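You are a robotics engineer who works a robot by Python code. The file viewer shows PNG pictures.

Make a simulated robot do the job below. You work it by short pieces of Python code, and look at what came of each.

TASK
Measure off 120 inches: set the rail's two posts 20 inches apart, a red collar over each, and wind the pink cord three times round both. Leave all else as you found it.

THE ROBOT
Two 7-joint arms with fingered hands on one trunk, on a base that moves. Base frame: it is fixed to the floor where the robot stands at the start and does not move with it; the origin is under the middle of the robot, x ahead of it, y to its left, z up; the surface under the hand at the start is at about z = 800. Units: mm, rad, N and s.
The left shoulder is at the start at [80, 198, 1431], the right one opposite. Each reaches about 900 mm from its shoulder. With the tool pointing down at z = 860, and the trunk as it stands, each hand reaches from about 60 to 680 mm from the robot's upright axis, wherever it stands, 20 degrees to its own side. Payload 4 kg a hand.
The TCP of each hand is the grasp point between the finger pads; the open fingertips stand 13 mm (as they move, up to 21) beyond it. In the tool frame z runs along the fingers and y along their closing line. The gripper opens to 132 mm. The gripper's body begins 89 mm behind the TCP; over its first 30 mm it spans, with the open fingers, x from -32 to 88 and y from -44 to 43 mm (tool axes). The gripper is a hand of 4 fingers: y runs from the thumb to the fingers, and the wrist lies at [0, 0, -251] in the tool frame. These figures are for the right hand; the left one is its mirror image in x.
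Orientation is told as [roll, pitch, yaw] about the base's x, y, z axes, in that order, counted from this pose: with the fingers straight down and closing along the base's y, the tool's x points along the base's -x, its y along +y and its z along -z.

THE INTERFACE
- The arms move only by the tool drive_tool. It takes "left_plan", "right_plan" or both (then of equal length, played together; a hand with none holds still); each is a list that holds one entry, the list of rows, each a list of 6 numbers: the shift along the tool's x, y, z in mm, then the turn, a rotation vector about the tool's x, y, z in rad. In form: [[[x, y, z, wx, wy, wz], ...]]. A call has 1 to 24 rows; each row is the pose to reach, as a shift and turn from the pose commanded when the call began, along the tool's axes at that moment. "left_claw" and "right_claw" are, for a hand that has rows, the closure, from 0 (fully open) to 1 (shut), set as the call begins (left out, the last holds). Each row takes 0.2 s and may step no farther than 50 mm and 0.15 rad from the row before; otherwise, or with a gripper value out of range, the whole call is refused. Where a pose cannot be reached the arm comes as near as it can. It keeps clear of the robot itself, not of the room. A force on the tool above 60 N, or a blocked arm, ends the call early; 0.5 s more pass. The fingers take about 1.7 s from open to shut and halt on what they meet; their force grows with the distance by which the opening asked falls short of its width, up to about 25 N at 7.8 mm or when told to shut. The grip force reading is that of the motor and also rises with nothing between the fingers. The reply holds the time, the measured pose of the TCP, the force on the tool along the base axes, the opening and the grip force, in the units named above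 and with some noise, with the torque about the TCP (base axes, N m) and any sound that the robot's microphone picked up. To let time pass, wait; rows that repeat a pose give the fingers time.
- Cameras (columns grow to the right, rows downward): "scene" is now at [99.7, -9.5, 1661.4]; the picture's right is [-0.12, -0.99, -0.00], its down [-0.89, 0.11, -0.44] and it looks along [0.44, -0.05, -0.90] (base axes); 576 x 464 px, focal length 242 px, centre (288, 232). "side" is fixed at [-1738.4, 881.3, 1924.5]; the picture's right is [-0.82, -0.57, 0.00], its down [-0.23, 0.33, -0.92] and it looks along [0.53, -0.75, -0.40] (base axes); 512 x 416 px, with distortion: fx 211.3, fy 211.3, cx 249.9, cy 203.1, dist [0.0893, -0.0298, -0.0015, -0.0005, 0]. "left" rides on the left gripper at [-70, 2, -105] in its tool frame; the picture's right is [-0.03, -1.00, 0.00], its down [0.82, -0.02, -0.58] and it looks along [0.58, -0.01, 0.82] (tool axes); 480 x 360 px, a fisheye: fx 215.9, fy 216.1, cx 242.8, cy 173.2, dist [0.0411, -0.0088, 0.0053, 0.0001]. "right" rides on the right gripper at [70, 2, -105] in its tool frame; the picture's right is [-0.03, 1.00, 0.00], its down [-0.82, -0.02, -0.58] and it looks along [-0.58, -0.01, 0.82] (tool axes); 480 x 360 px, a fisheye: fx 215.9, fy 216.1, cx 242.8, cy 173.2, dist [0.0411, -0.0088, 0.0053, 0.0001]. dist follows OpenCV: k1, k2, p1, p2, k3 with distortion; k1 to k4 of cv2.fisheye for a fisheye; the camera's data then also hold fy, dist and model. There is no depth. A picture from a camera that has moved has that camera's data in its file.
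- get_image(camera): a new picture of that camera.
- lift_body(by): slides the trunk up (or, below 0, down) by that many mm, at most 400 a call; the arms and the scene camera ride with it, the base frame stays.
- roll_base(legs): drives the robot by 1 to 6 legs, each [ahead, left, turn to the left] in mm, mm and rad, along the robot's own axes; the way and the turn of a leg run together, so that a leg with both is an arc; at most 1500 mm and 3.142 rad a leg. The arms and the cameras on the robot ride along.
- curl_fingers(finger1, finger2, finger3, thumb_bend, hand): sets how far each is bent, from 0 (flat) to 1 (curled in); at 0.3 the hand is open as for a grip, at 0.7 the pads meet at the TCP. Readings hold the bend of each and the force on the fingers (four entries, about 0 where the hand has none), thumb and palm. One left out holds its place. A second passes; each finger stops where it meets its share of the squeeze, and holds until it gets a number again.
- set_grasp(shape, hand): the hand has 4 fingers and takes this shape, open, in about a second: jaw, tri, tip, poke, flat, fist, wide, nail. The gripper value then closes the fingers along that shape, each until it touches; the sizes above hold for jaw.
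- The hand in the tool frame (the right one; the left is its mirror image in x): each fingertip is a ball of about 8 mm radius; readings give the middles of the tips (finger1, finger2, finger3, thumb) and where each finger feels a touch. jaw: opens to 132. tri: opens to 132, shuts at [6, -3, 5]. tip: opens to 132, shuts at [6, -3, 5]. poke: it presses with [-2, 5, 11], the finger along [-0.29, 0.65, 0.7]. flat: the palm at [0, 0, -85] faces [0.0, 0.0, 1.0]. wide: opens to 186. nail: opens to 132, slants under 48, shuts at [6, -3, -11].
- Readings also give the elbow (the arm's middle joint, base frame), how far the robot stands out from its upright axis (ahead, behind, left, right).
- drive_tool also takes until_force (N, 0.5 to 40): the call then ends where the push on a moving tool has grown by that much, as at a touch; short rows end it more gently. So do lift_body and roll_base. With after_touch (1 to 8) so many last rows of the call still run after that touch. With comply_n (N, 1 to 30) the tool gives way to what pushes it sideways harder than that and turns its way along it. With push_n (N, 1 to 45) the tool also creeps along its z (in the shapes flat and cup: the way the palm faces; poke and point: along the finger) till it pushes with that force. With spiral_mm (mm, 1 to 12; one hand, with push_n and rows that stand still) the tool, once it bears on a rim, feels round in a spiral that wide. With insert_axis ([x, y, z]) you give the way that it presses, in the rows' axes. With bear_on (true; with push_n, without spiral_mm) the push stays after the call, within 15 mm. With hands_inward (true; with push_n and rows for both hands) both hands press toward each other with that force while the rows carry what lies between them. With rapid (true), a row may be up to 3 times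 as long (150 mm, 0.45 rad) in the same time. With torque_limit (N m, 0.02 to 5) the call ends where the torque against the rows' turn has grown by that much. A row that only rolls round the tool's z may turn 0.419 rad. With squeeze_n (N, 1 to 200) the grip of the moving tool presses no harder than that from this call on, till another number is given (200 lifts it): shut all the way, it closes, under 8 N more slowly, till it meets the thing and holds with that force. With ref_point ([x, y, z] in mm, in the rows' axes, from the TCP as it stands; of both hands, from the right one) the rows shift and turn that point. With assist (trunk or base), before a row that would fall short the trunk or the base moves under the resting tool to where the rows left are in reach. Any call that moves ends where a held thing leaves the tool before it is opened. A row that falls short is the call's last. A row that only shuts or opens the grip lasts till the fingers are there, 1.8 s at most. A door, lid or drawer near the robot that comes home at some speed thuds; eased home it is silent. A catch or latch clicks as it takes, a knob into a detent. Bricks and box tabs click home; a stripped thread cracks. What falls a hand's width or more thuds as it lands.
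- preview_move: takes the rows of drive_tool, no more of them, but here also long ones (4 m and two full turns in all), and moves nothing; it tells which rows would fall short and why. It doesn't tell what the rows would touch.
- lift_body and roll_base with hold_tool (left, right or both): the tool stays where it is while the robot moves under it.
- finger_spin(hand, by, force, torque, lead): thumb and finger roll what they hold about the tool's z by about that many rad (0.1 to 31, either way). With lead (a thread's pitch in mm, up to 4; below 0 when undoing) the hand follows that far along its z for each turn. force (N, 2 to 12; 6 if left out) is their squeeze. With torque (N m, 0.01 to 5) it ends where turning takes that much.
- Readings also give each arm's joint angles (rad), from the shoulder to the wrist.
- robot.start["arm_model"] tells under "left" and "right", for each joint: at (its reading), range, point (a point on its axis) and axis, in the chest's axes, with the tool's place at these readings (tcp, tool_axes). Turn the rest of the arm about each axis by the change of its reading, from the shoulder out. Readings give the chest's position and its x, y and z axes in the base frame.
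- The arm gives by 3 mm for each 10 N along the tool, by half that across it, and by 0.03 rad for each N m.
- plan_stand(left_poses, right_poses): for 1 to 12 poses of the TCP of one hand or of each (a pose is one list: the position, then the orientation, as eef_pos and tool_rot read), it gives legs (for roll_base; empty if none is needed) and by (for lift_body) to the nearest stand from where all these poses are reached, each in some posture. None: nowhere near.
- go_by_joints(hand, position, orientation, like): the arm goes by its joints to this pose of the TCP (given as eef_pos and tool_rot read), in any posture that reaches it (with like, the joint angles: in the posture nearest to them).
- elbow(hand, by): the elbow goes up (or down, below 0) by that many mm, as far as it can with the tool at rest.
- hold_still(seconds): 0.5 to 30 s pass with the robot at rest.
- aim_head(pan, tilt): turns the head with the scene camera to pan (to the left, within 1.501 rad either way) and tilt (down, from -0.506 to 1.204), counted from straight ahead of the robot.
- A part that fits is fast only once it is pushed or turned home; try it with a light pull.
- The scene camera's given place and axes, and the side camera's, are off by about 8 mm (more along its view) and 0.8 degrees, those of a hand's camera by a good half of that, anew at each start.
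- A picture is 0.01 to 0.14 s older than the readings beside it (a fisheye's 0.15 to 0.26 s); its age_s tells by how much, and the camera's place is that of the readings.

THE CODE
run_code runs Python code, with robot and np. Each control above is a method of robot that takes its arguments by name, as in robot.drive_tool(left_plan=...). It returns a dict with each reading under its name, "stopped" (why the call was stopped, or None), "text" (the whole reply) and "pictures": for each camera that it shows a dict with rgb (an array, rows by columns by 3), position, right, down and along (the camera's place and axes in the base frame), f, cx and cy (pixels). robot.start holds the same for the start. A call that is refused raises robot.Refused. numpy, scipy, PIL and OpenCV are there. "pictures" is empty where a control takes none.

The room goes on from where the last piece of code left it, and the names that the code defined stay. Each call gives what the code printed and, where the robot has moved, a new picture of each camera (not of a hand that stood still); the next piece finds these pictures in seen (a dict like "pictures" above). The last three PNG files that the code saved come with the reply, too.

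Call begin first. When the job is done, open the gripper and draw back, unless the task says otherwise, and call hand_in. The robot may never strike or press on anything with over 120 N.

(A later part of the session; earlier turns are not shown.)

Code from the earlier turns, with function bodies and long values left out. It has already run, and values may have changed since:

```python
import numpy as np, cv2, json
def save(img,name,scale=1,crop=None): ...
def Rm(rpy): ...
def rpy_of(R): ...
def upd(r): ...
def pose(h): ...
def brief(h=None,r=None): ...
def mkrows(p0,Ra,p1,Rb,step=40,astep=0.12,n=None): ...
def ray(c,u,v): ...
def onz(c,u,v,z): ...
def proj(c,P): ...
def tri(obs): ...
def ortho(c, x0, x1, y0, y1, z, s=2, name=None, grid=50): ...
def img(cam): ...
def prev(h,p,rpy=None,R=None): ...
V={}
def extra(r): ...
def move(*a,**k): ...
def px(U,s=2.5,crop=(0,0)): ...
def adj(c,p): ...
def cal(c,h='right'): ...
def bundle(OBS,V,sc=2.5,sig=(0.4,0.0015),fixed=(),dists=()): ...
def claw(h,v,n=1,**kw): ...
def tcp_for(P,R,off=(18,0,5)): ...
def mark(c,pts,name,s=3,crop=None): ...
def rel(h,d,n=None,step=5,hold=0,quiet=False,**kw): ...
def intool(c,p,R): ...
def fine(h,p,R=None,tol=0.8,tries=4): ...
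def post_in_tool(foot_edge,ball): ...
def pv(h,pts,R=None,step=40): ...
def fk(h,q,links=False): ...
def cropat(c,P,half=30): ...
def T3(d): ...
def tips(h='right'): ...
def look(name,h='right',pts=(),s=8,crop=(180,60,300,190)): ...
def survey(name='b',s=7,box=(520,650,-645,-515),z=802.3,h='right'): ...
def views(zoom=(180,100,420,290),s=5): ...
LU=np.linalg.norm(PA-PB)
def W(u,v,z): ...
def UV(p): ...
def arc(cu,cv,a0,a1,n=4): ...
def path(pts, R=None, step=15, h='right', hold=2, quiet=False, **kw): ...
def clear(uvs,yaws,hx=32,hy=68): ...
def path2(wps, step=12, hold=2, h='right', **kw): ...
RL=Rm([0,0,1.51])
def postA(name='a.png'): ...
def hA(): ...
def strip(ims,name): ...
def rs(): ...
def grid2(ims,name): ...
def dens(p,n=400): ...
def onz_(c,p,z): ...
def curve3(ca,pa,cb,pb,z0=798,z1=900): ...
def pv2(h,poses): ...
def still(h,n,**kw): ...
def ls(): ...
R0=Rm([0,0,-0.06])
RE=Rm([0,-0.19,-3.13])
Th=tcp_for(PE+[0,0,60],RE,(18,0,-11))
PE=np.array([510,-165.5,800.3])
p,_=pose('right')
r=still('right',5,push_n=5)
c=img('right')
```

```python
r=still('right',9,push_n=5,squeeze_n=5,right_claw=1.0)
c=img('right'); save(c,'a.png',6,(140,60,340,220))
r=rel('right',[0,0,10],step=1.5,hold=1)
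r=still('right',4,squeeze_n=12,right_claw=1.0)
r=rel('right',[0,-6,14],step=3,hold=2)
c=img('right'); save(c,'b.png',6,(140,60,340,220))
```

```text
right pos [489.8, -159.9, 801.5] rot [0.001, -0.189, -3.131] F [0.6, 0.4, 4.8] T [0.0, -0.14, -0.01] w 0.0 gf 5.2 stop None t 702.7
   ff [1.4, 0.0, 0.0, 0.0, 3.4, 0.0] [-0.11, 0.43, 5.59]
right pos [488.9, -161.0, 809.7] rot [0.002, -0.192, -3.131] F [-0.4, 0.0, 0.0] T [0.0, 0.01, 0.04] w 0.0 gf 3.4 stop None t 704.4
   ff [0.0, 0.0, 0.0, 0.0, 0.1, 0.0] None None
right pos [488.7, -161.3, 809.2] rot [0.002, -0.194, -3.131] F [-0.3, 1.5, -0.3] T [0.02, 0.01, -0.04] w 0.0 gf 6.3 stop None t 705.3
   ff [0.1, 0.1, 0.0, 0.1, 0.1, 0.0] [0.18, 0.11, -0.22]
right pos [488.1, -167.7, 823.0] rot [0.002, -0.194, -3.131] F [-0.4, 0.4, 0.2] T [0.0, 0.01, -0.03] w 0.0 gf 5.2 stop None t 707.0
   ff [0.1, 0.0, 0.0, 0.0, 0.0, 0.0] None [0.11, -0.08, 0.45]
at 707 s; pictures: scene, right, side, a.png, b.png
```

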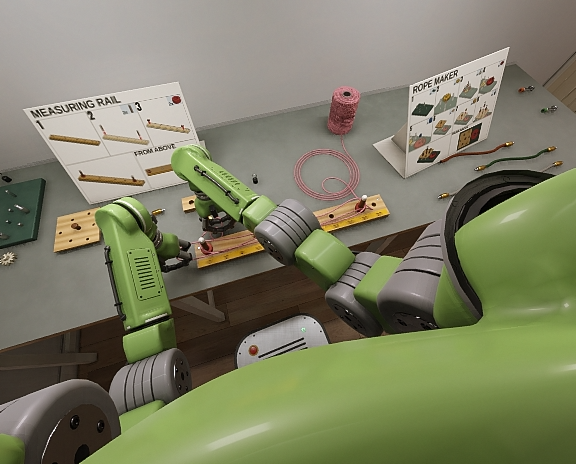

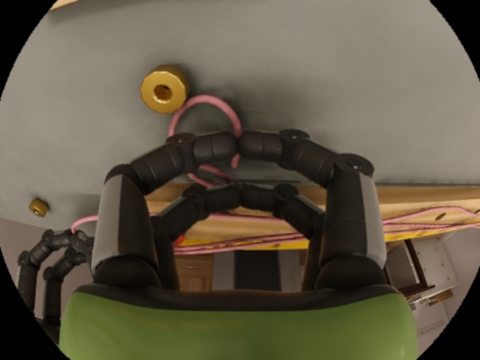

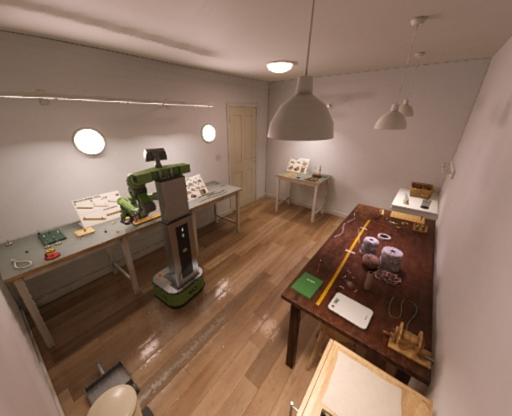

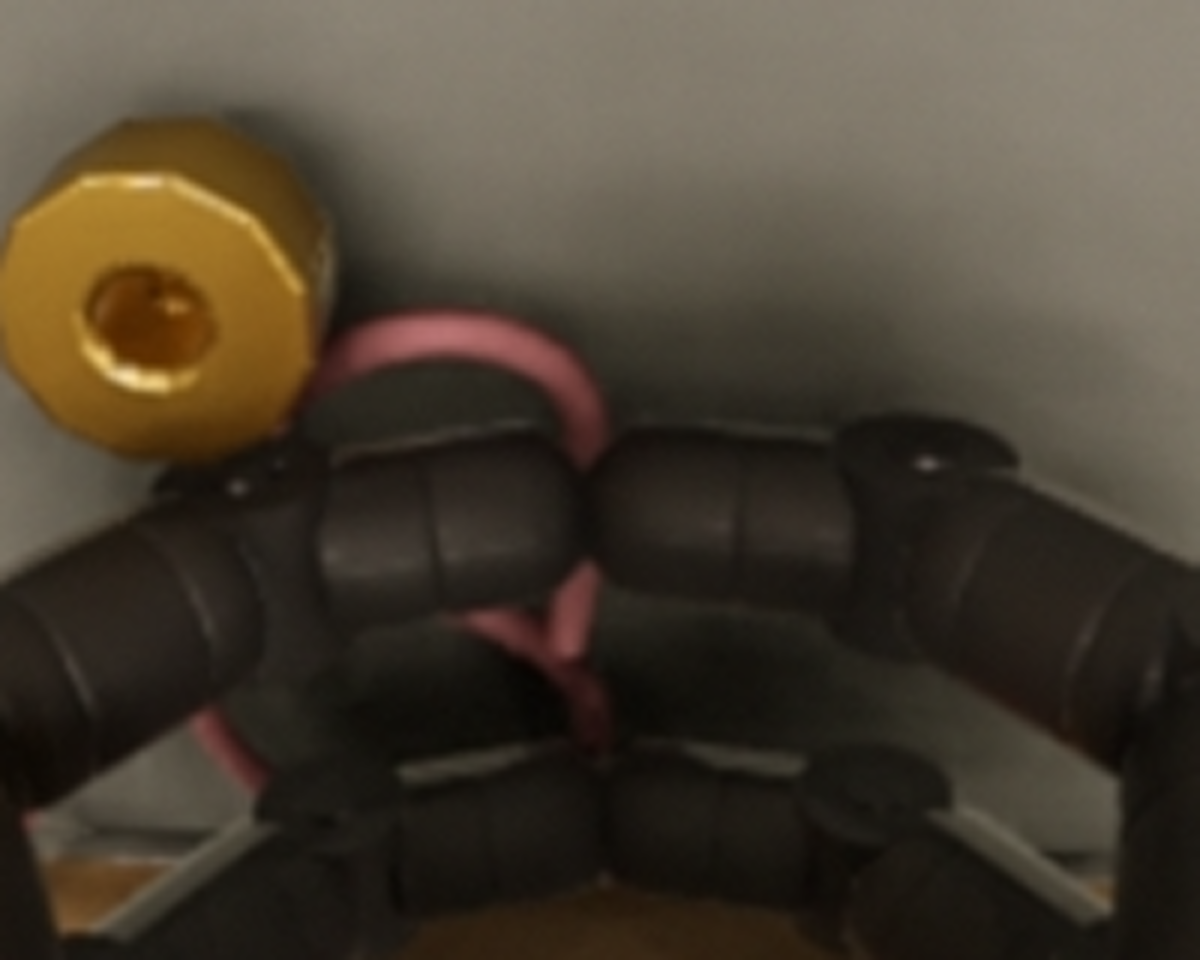

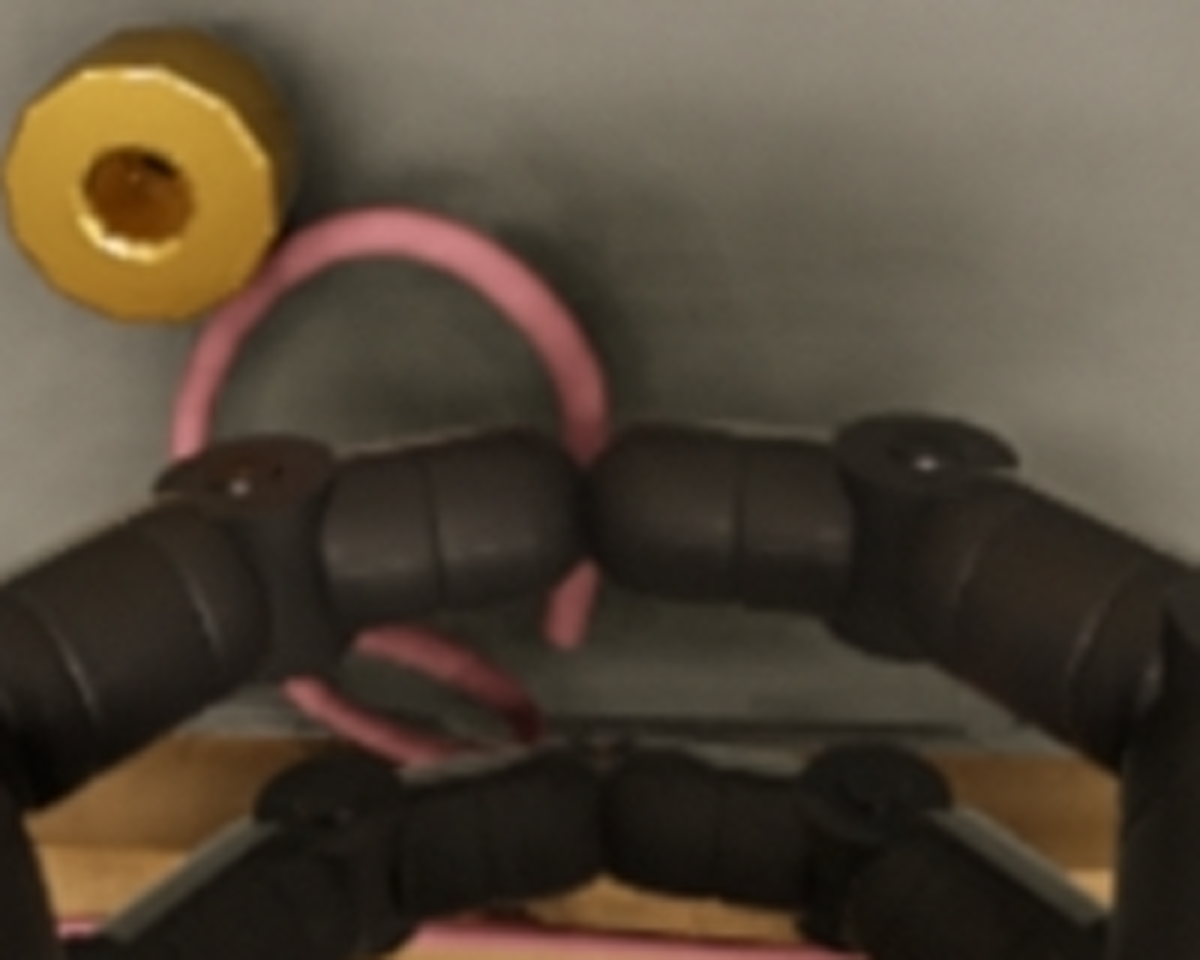

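```python
r=still('right',3,squeeze_n=20,right_claw=1.0)
ims=[]
r=move('right',W(400,95,842),R=Rm([0,0,-2.5]),step=7,hold=1); ims.append(rs())
r=path2([(340,90,842,-1.7)],step=7,until_force=2.5); ims.append(rs())
r=path2([(290,80,842,-1.4)],step=5,until_force=2.5); ims.append(rs())
ims.append(ls())
grid2(ims,'a.png')
c=img('scene'); save(c,'b.png',5,(160,120,400,300))
```

```text
right pos [488.6, -167.8, 823.1] rot [0.002, -0.194, -3.131] F [0.6, -0.4, 0.1] T [0.02, 0.0, -0.01] w 0.0 gf 9.1 stop None t 707.7
   ff [0.1, 0.0, 0.0, 0.0, 0.0, 0.0] [0.1, -0.16, 0.44]
right pos [518.9, -215.2, 840.4] rot [-0.017, 0.017, -2.499] F [0.4, -0.3, 0.0] T [0.0, 0.02, 0.03] w 0.0 gf 8.9 stop None t 710.1
min clearance 74
uv [340.  98.] z 842.7 meanF [-0.13, 0.23, 0.2] gf 9.7 t 713.2
min clearance 125
uv [289.  86.] z 841.8 meanF [0.05, -0.3, -0.07] gf 9.2 t 716.2
at 716 s; pictures: scene, right, side, a.png, b.png
```

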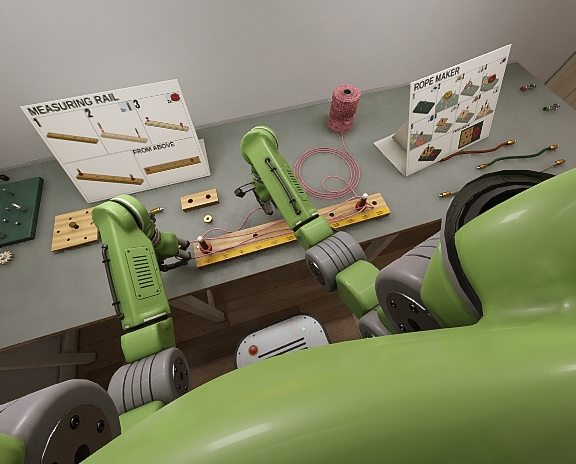

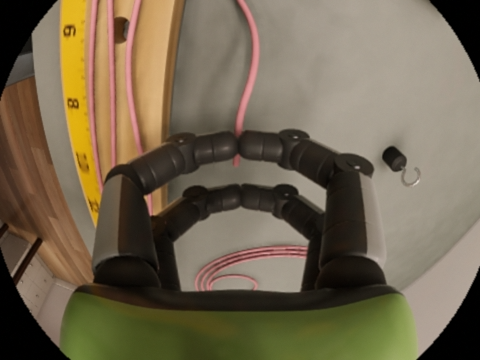

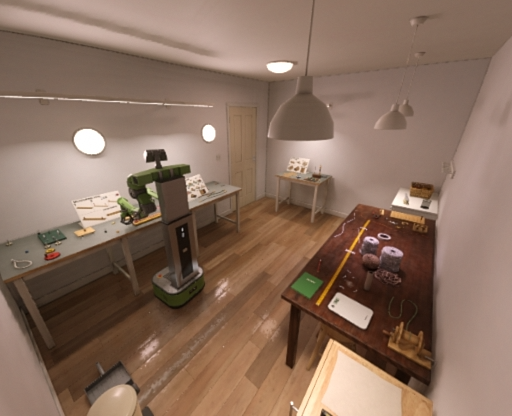

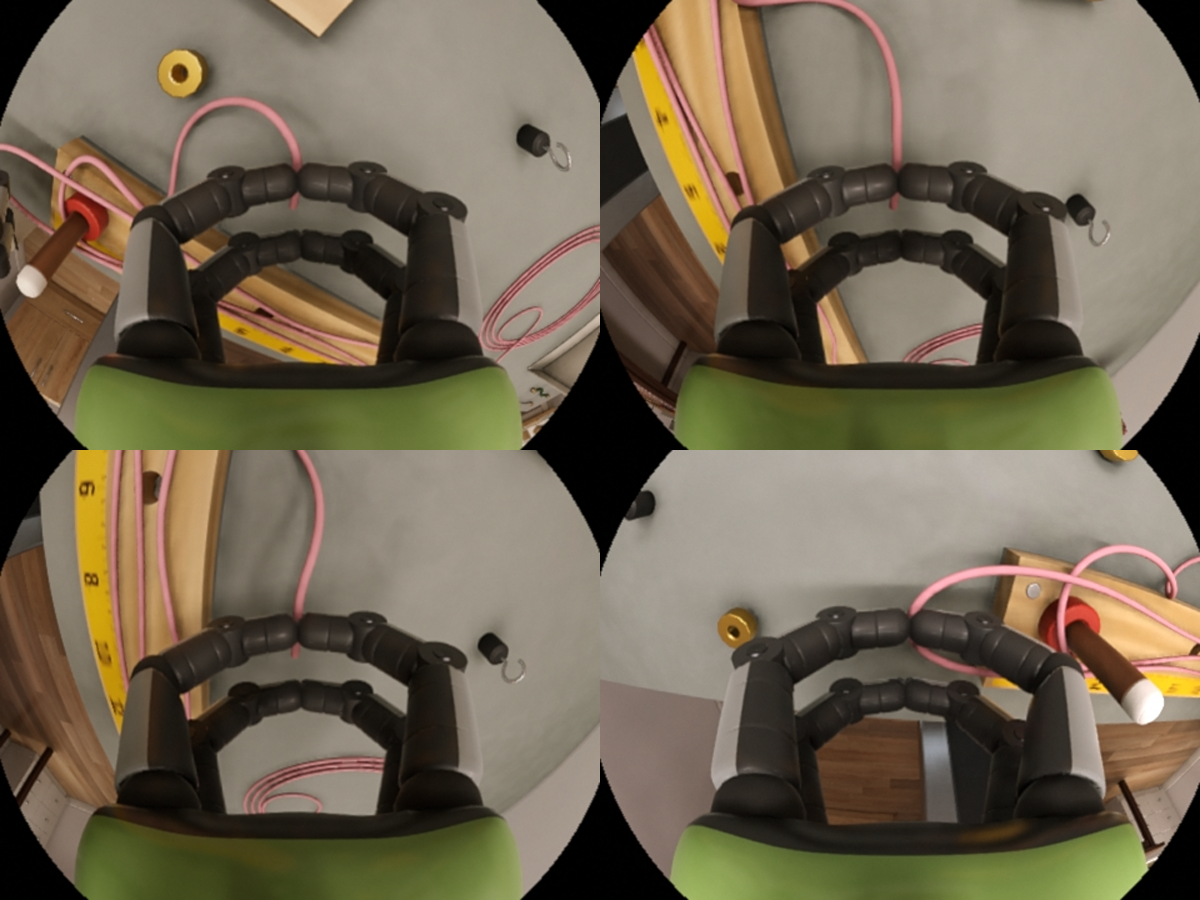

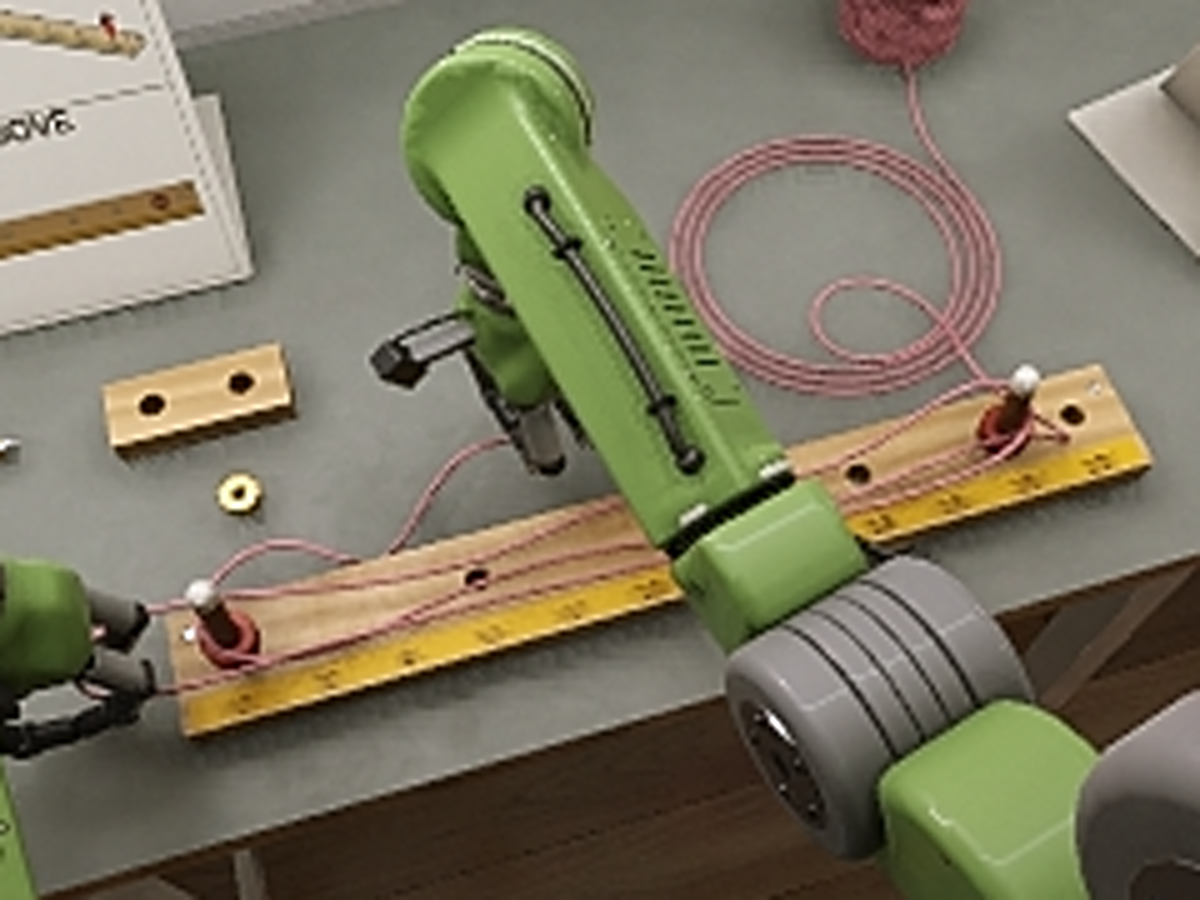

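```python
r=path2([(230,72,842,-1.3)],step=4,until_force=2.0)
print(r['stopped'],r['right_force'],r['left_force'])
ims=[rs(),ls()]
grid2(ims,'a.png')
c=img('scene'); save(c,'b.png',5,(160,120,400,300))
```

```text
min clearance 177
uv [229.  80.] z 842.4 meanF [-0.18, 0.04, 0.04] gf 8.9 t 720.6
None [0.5, 0.1, -0.3] [0.3, -0.2, 0.6]
at 721 s; pictures: scene, right, side, a.png, b.png
```

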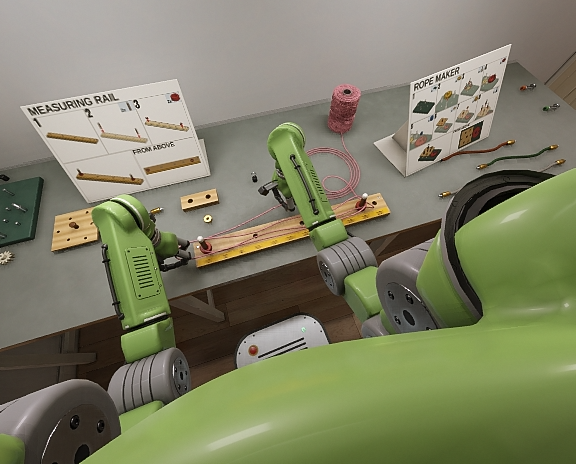

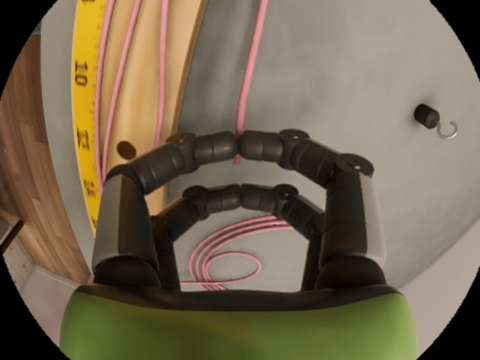

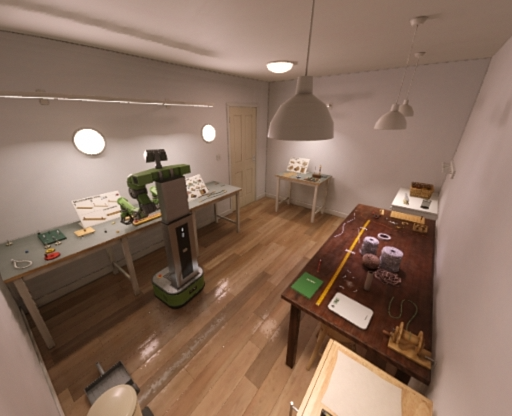

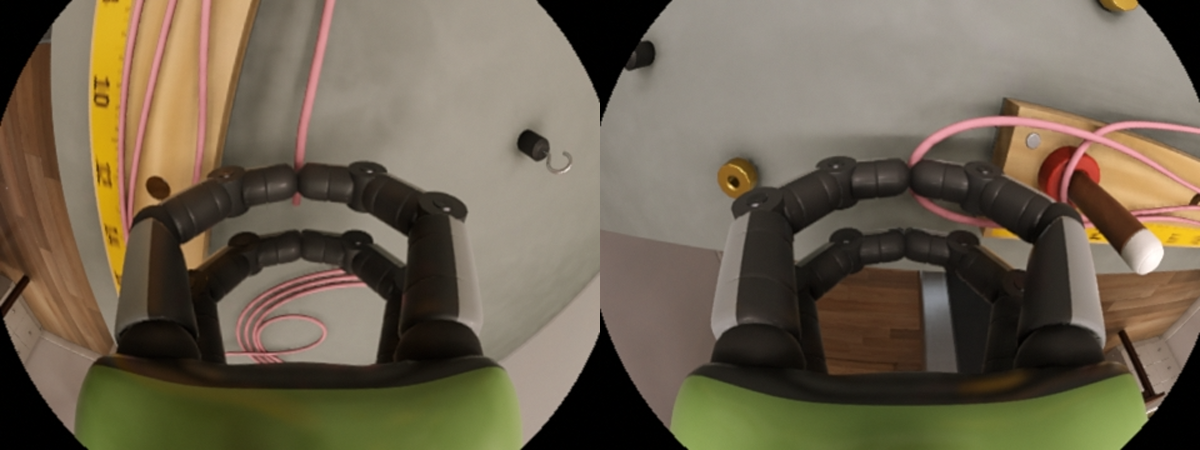

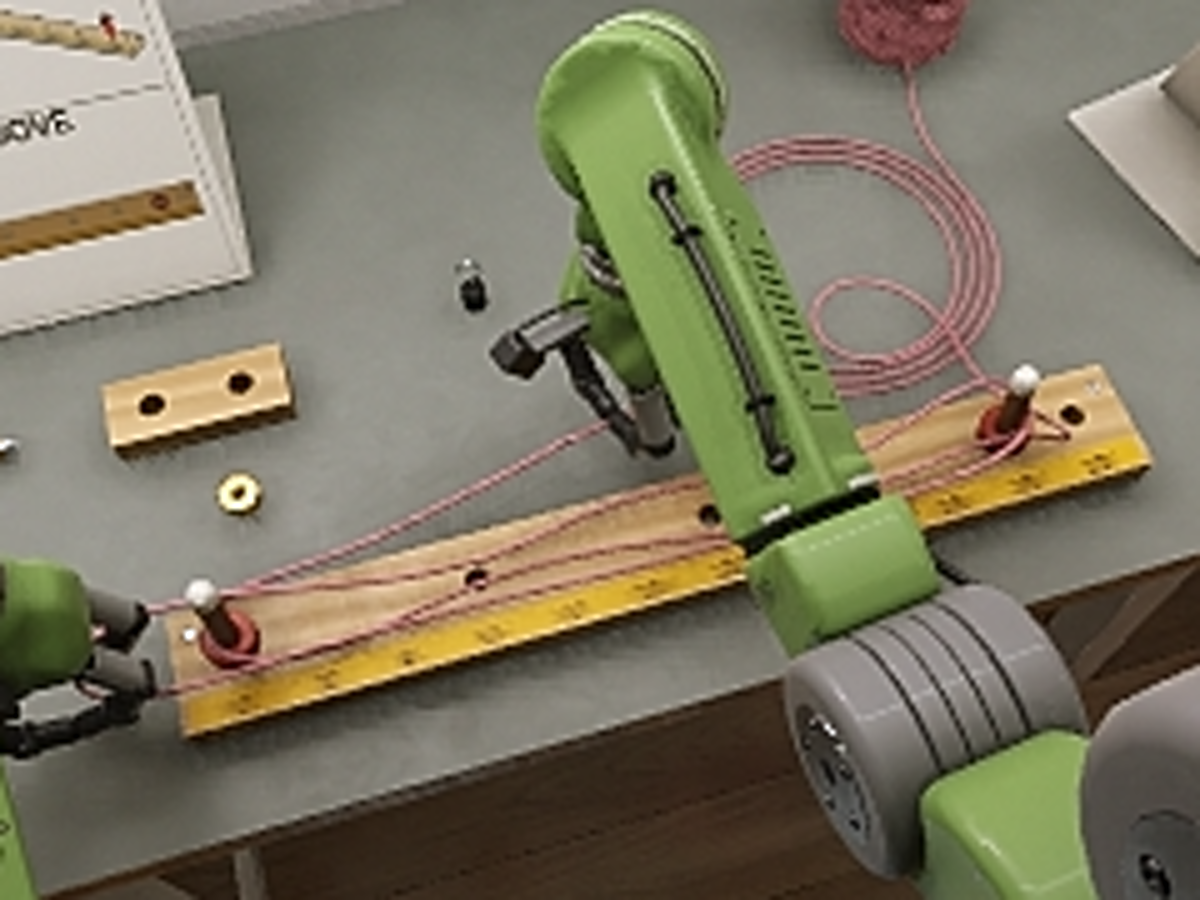

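```python
def lcrop():
    c=img('left'); V['l']=c; q=proj(cal(c,'left'),np.array([W(LU+20,0,850)]))[0].round().astype(int)
    pad=np.pad(np.asarray(c['rgb']).astype(np.uint8),((150,150),(150,150),(0,0))); q=np.clip(q,0,[479,359])
    return cv2.resize(pad[q[1]+150-90:q[1]+150+90,q[0]+150-120:q[0]+150+120],None,fx=2.5,fy=2.5,interpolation=cv2.INTER_CUBIC)
r=path2([(200,70,842,-1.3)],step=4,until_force=2.0); print(r['stopped'])
ims=[lcrop()]
claw('left',0.8,6); ims.append(lcrop())
for u in (150,100):
    r=path2([(u,68,842,-1.3)],step=6,until_force=3.0); ims.append(lcrop())
    if r['stopped']: break
grid2(ims,'a.png')
c=img('scene'); save(c,'b.png',5,(160,120,400,300))
```

```text
min clearance 147
uv [200.  72.] z 842.4 meanF [0.19, -0.07, 0.01] gf 9.2 t 722.8
None
min clearance 97
uv [149.  73.] z 842.3 meanF [-0.02, -0.07, -0.05] gf 9.6 t 727.6
min clearance 47
uv [100.  76.] z 840.3 meanF [0.15, -0.07, -0.29] gf 9.2 t 730.3
at 730 s; pictures: scene, right, left, side, a.png, b.png
```

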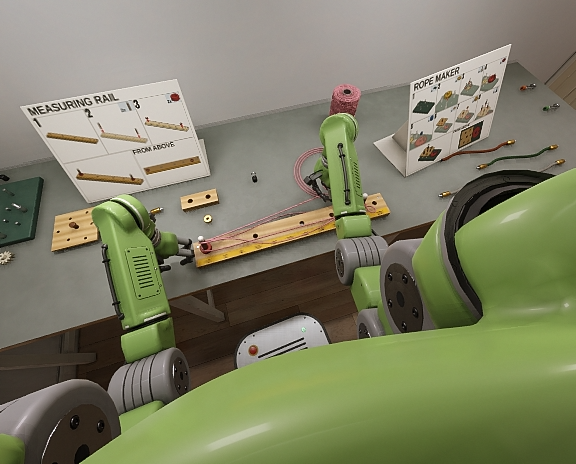

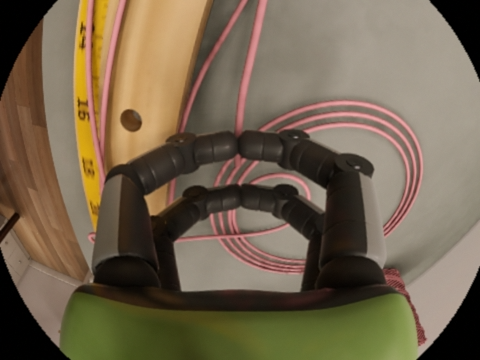

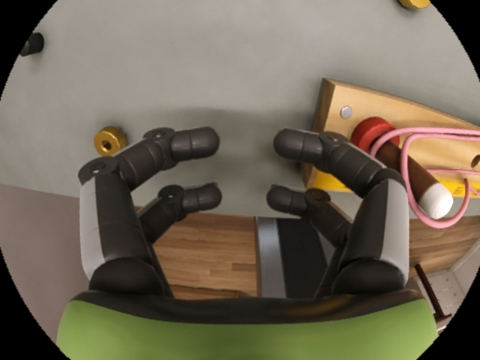

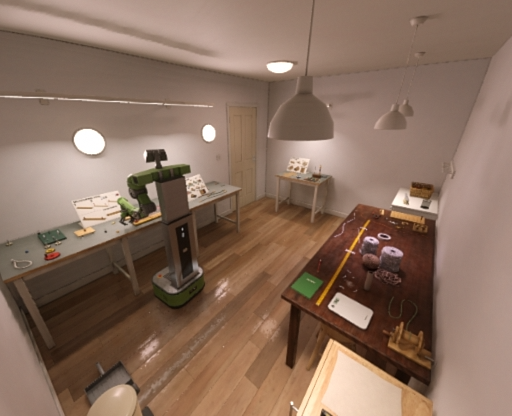

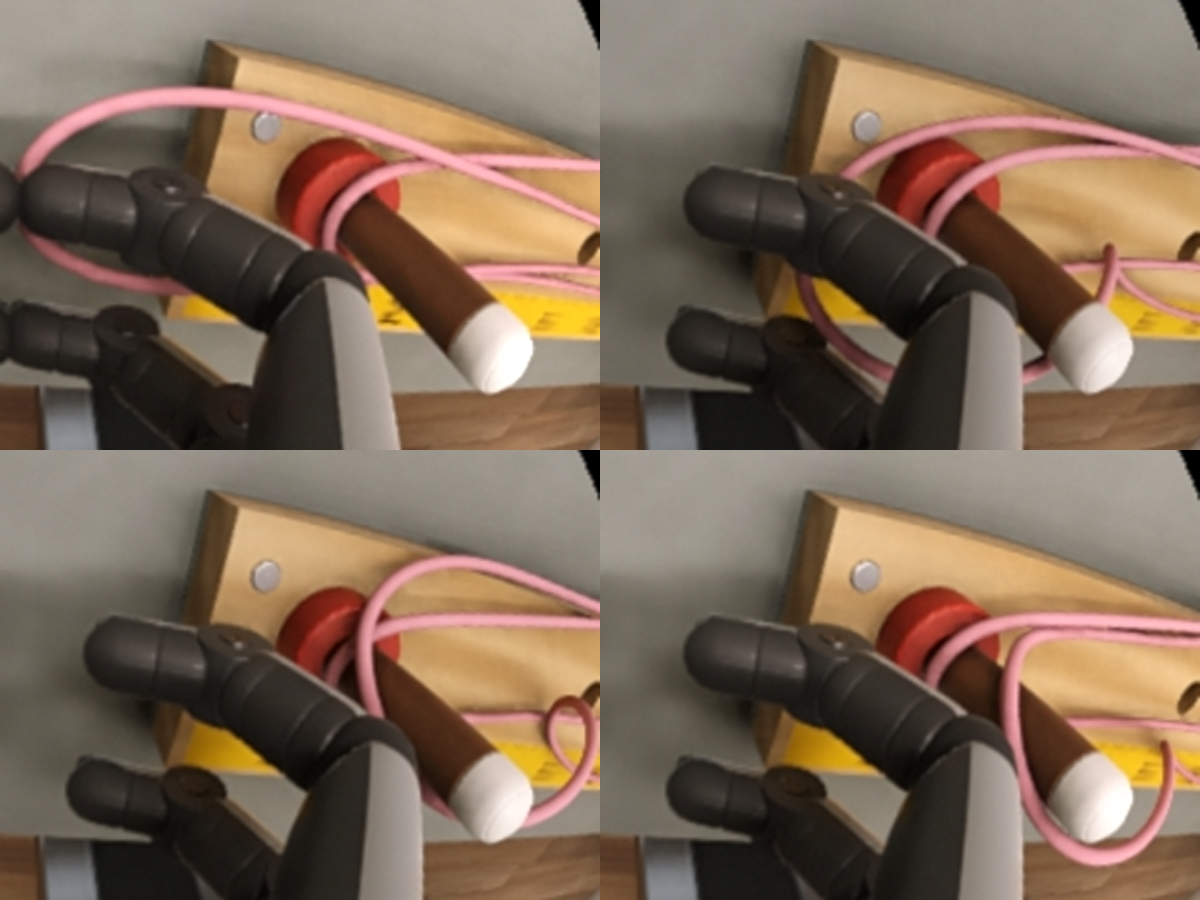

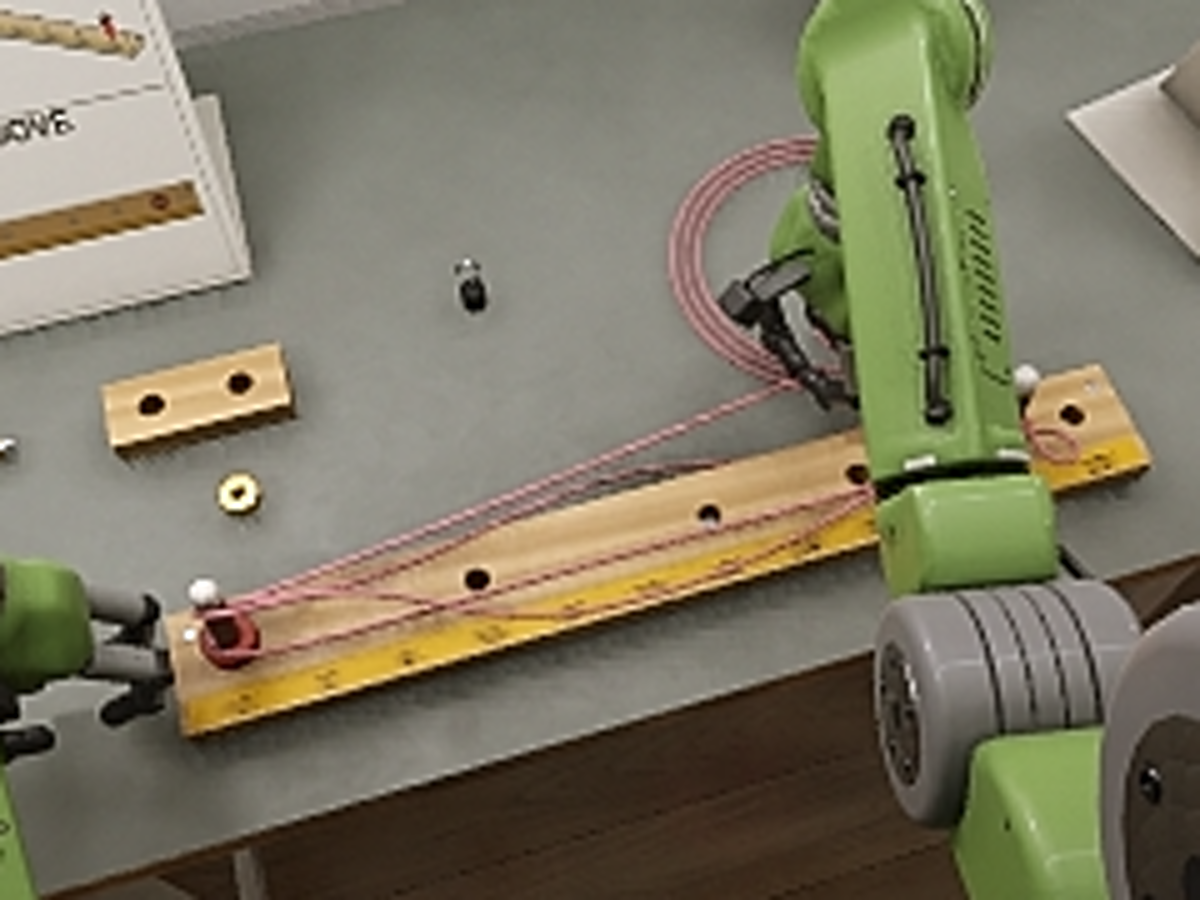

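```python
r=move('left',W(625,-18,845),R=R0,step=8,hold=0)
r=move('left',W(620,-15,955),R=Rm([0,0,0.5]),step=15,hold=0)
claw('left',1.0,3,squeeze_n=5)
r=move('left',W(540,-10,960),R=RL,step=15,hold=3)
c=img('left'); V['w1']=c; mark(cal(c,'left'),[W(LU,0,898)],'a.png',6,(150,100,350,280))
r=move('left',W(465,-12,955),R=RL,step=15,hold=3); print(r['left_joint angles'])
c=img('left'); V['w2']=c; mark(cal(c,'left'),[W(LU,0,898),W(483,-12,900),W(483,-12,860)],'b.png',6,(150,20,350,200))
```

```text
left pos [409.6, 13.7, 844.7] rot [-0.002, 0.001, 0.001] F [0.9, -0.3, -1.1] T [0.0, -0.01, -0.03] w 24.8 gf 0.1 stop None t 731.5
left pos [415.6, 10.3, 941.3] rot [0.001, -0.005, 0.443] F [0.9, 0.1, -0.1] T [0.0, -0.02, -0.01] w 24.8 gf 0.1 stop None t 733.3
   !! left hand out of reach, approached as far as the arm can: row 8 (row 8: joint 3, 6 at its end (1 is at the shoulder); short by 14.0 mm and 0.052 rad)
left pos [417.6, -9.9, 945.6] rot [-0.004, -0.01, 0.736] F [-0.3, -0.7, 0.3] T [0.0, 0.03, 0.01] w 0.0 gf 5.3 stop None t 736.0
   !! left hand out of reach, approached as far as the arm can: row 3 (row 3: joint 3, 6 at its end (1 is at the shoulder); short by 5.0 mm and 0.052 rad)
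left pos [424.7, -145.5, 954.4] rot [-0.003, 0.0, 1.628] F [0.0, -0.6, 0.4] T [0.02, 0.01, 0.02] w 0.0 gf 5.2 stop None t 738.7
[-0.36, -0.461, 1.63, 0.897, 1.826, 2.882, -0.899]
at 739 s; pictures: scene, left, side, a.png, b.png
```

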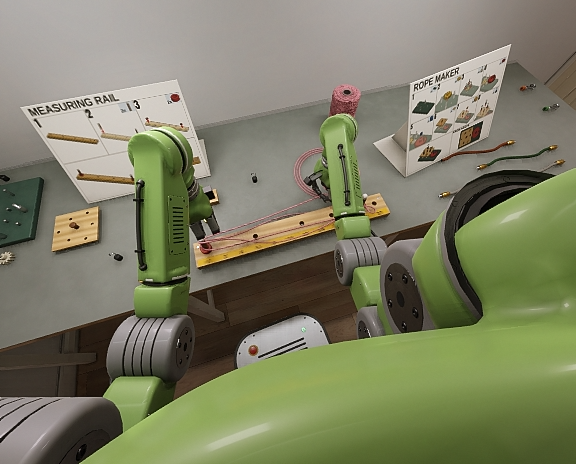

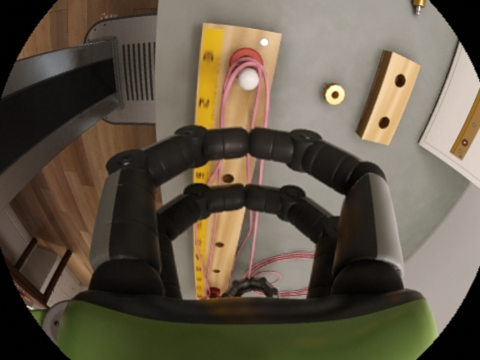

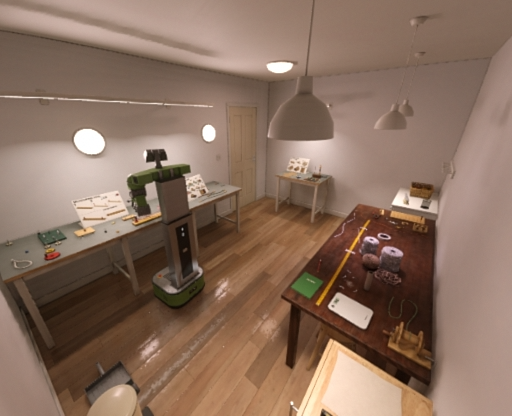

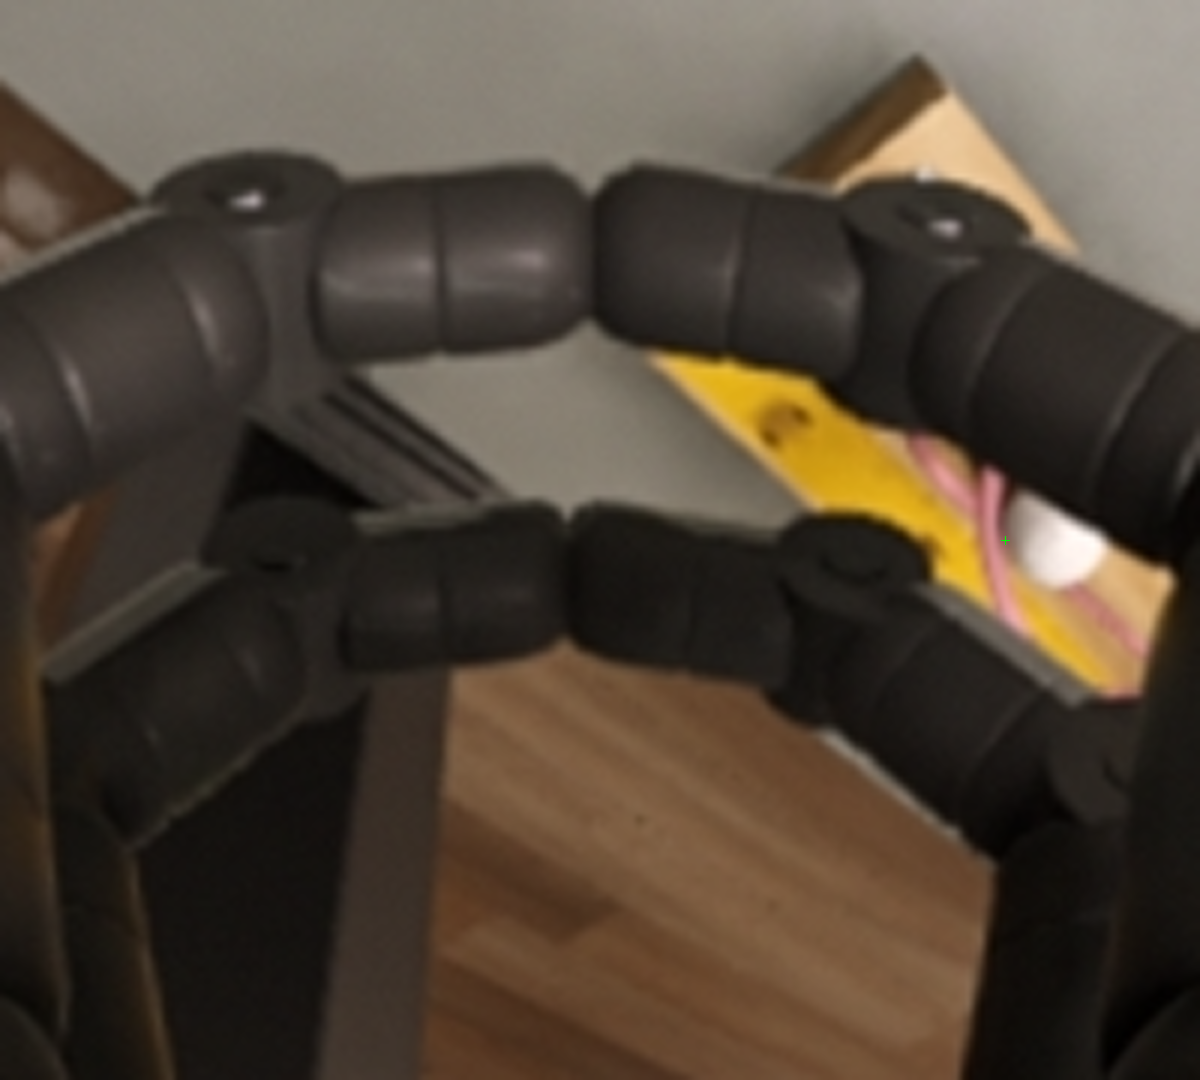

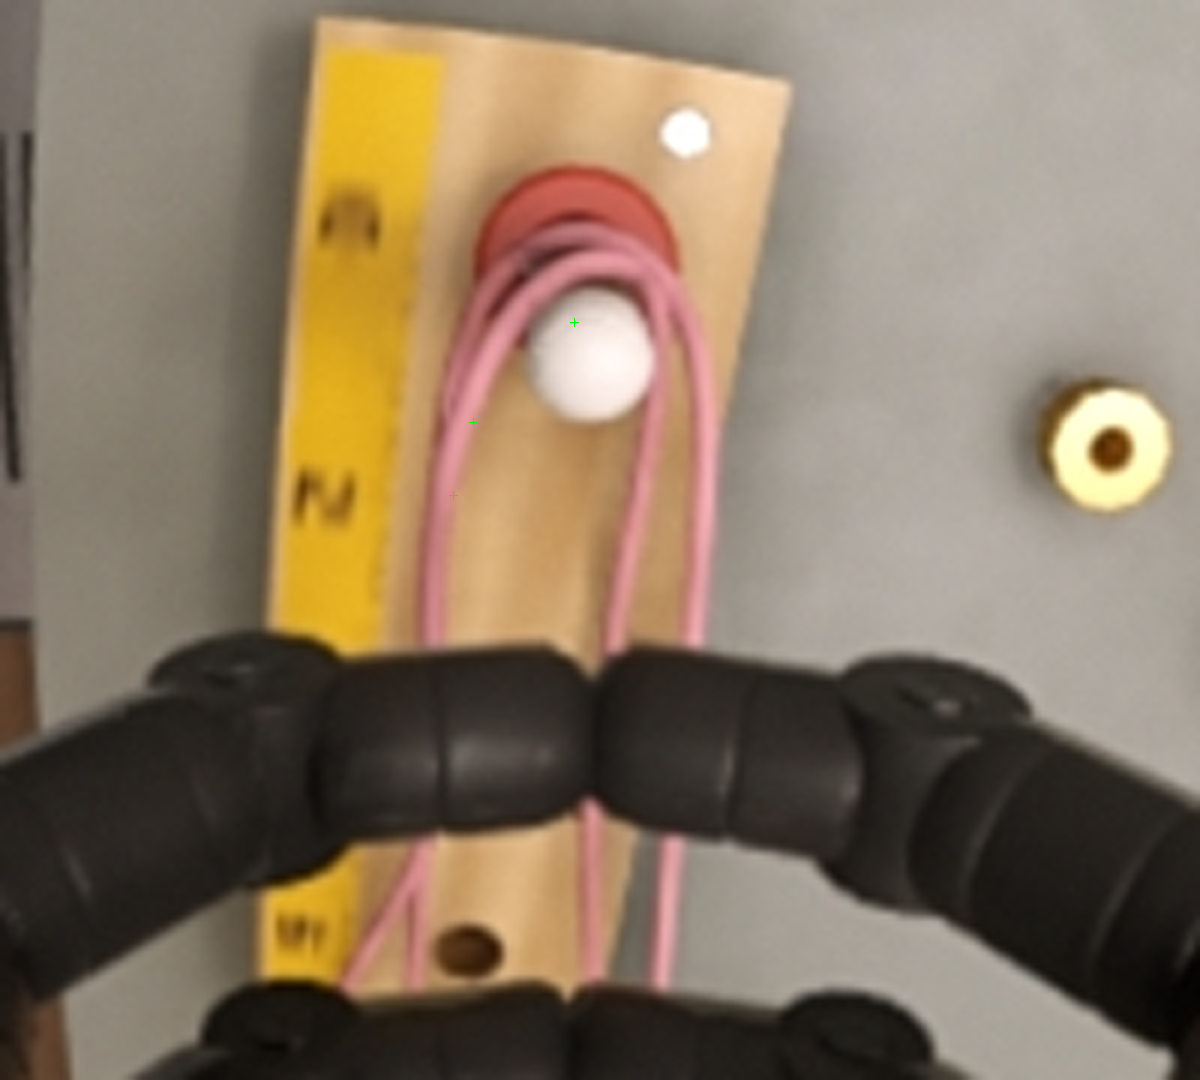

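```python
r=move('left',W(460,-16,922),R=RL,step=8,hold=3)
ims=[ls()]
r=move('left',W(460,-17,880),R=RL,step=5,hold=1,until_force=4); ims.append(ls())
if not r['stopped']:
    r=move('left',W(460,-17,840),R=RL,step=5,hold=2,until_force=4)
ims.append(ls()); ims.append(rs())
grid2(ims,'a.png')
c=img('scene'); save(c,'b.png',5,(160,120,400,300))
```

```text
left pos [407.3, -151.9, 922.8] rot [0.002, 0.004, 1.63] F [-0.3, -0.2, 0.3] T [-0.02, -0.01, 0.04] w 0.0 gf 4.6 stop None t 740.4
left pos [402.9, -151.8, 879.8] rot [0.002, -0.004, 1.627] F [-0.5, 0.2, -0.9] T [0.01, 0.0, 0.02] w 0.0 gf 4.5 stop None t 742.6
left pos [402.3, -148.8, 839.5] rot [0.002, -0.004, 1.627] F [-0.4, 0.7, 0.2] T [0.0, 0.0, -0.01] w 0.0 gf 4.7 stop None t 744.9
at 745 s; pictures: scene, left, side, a.png, b.png
```

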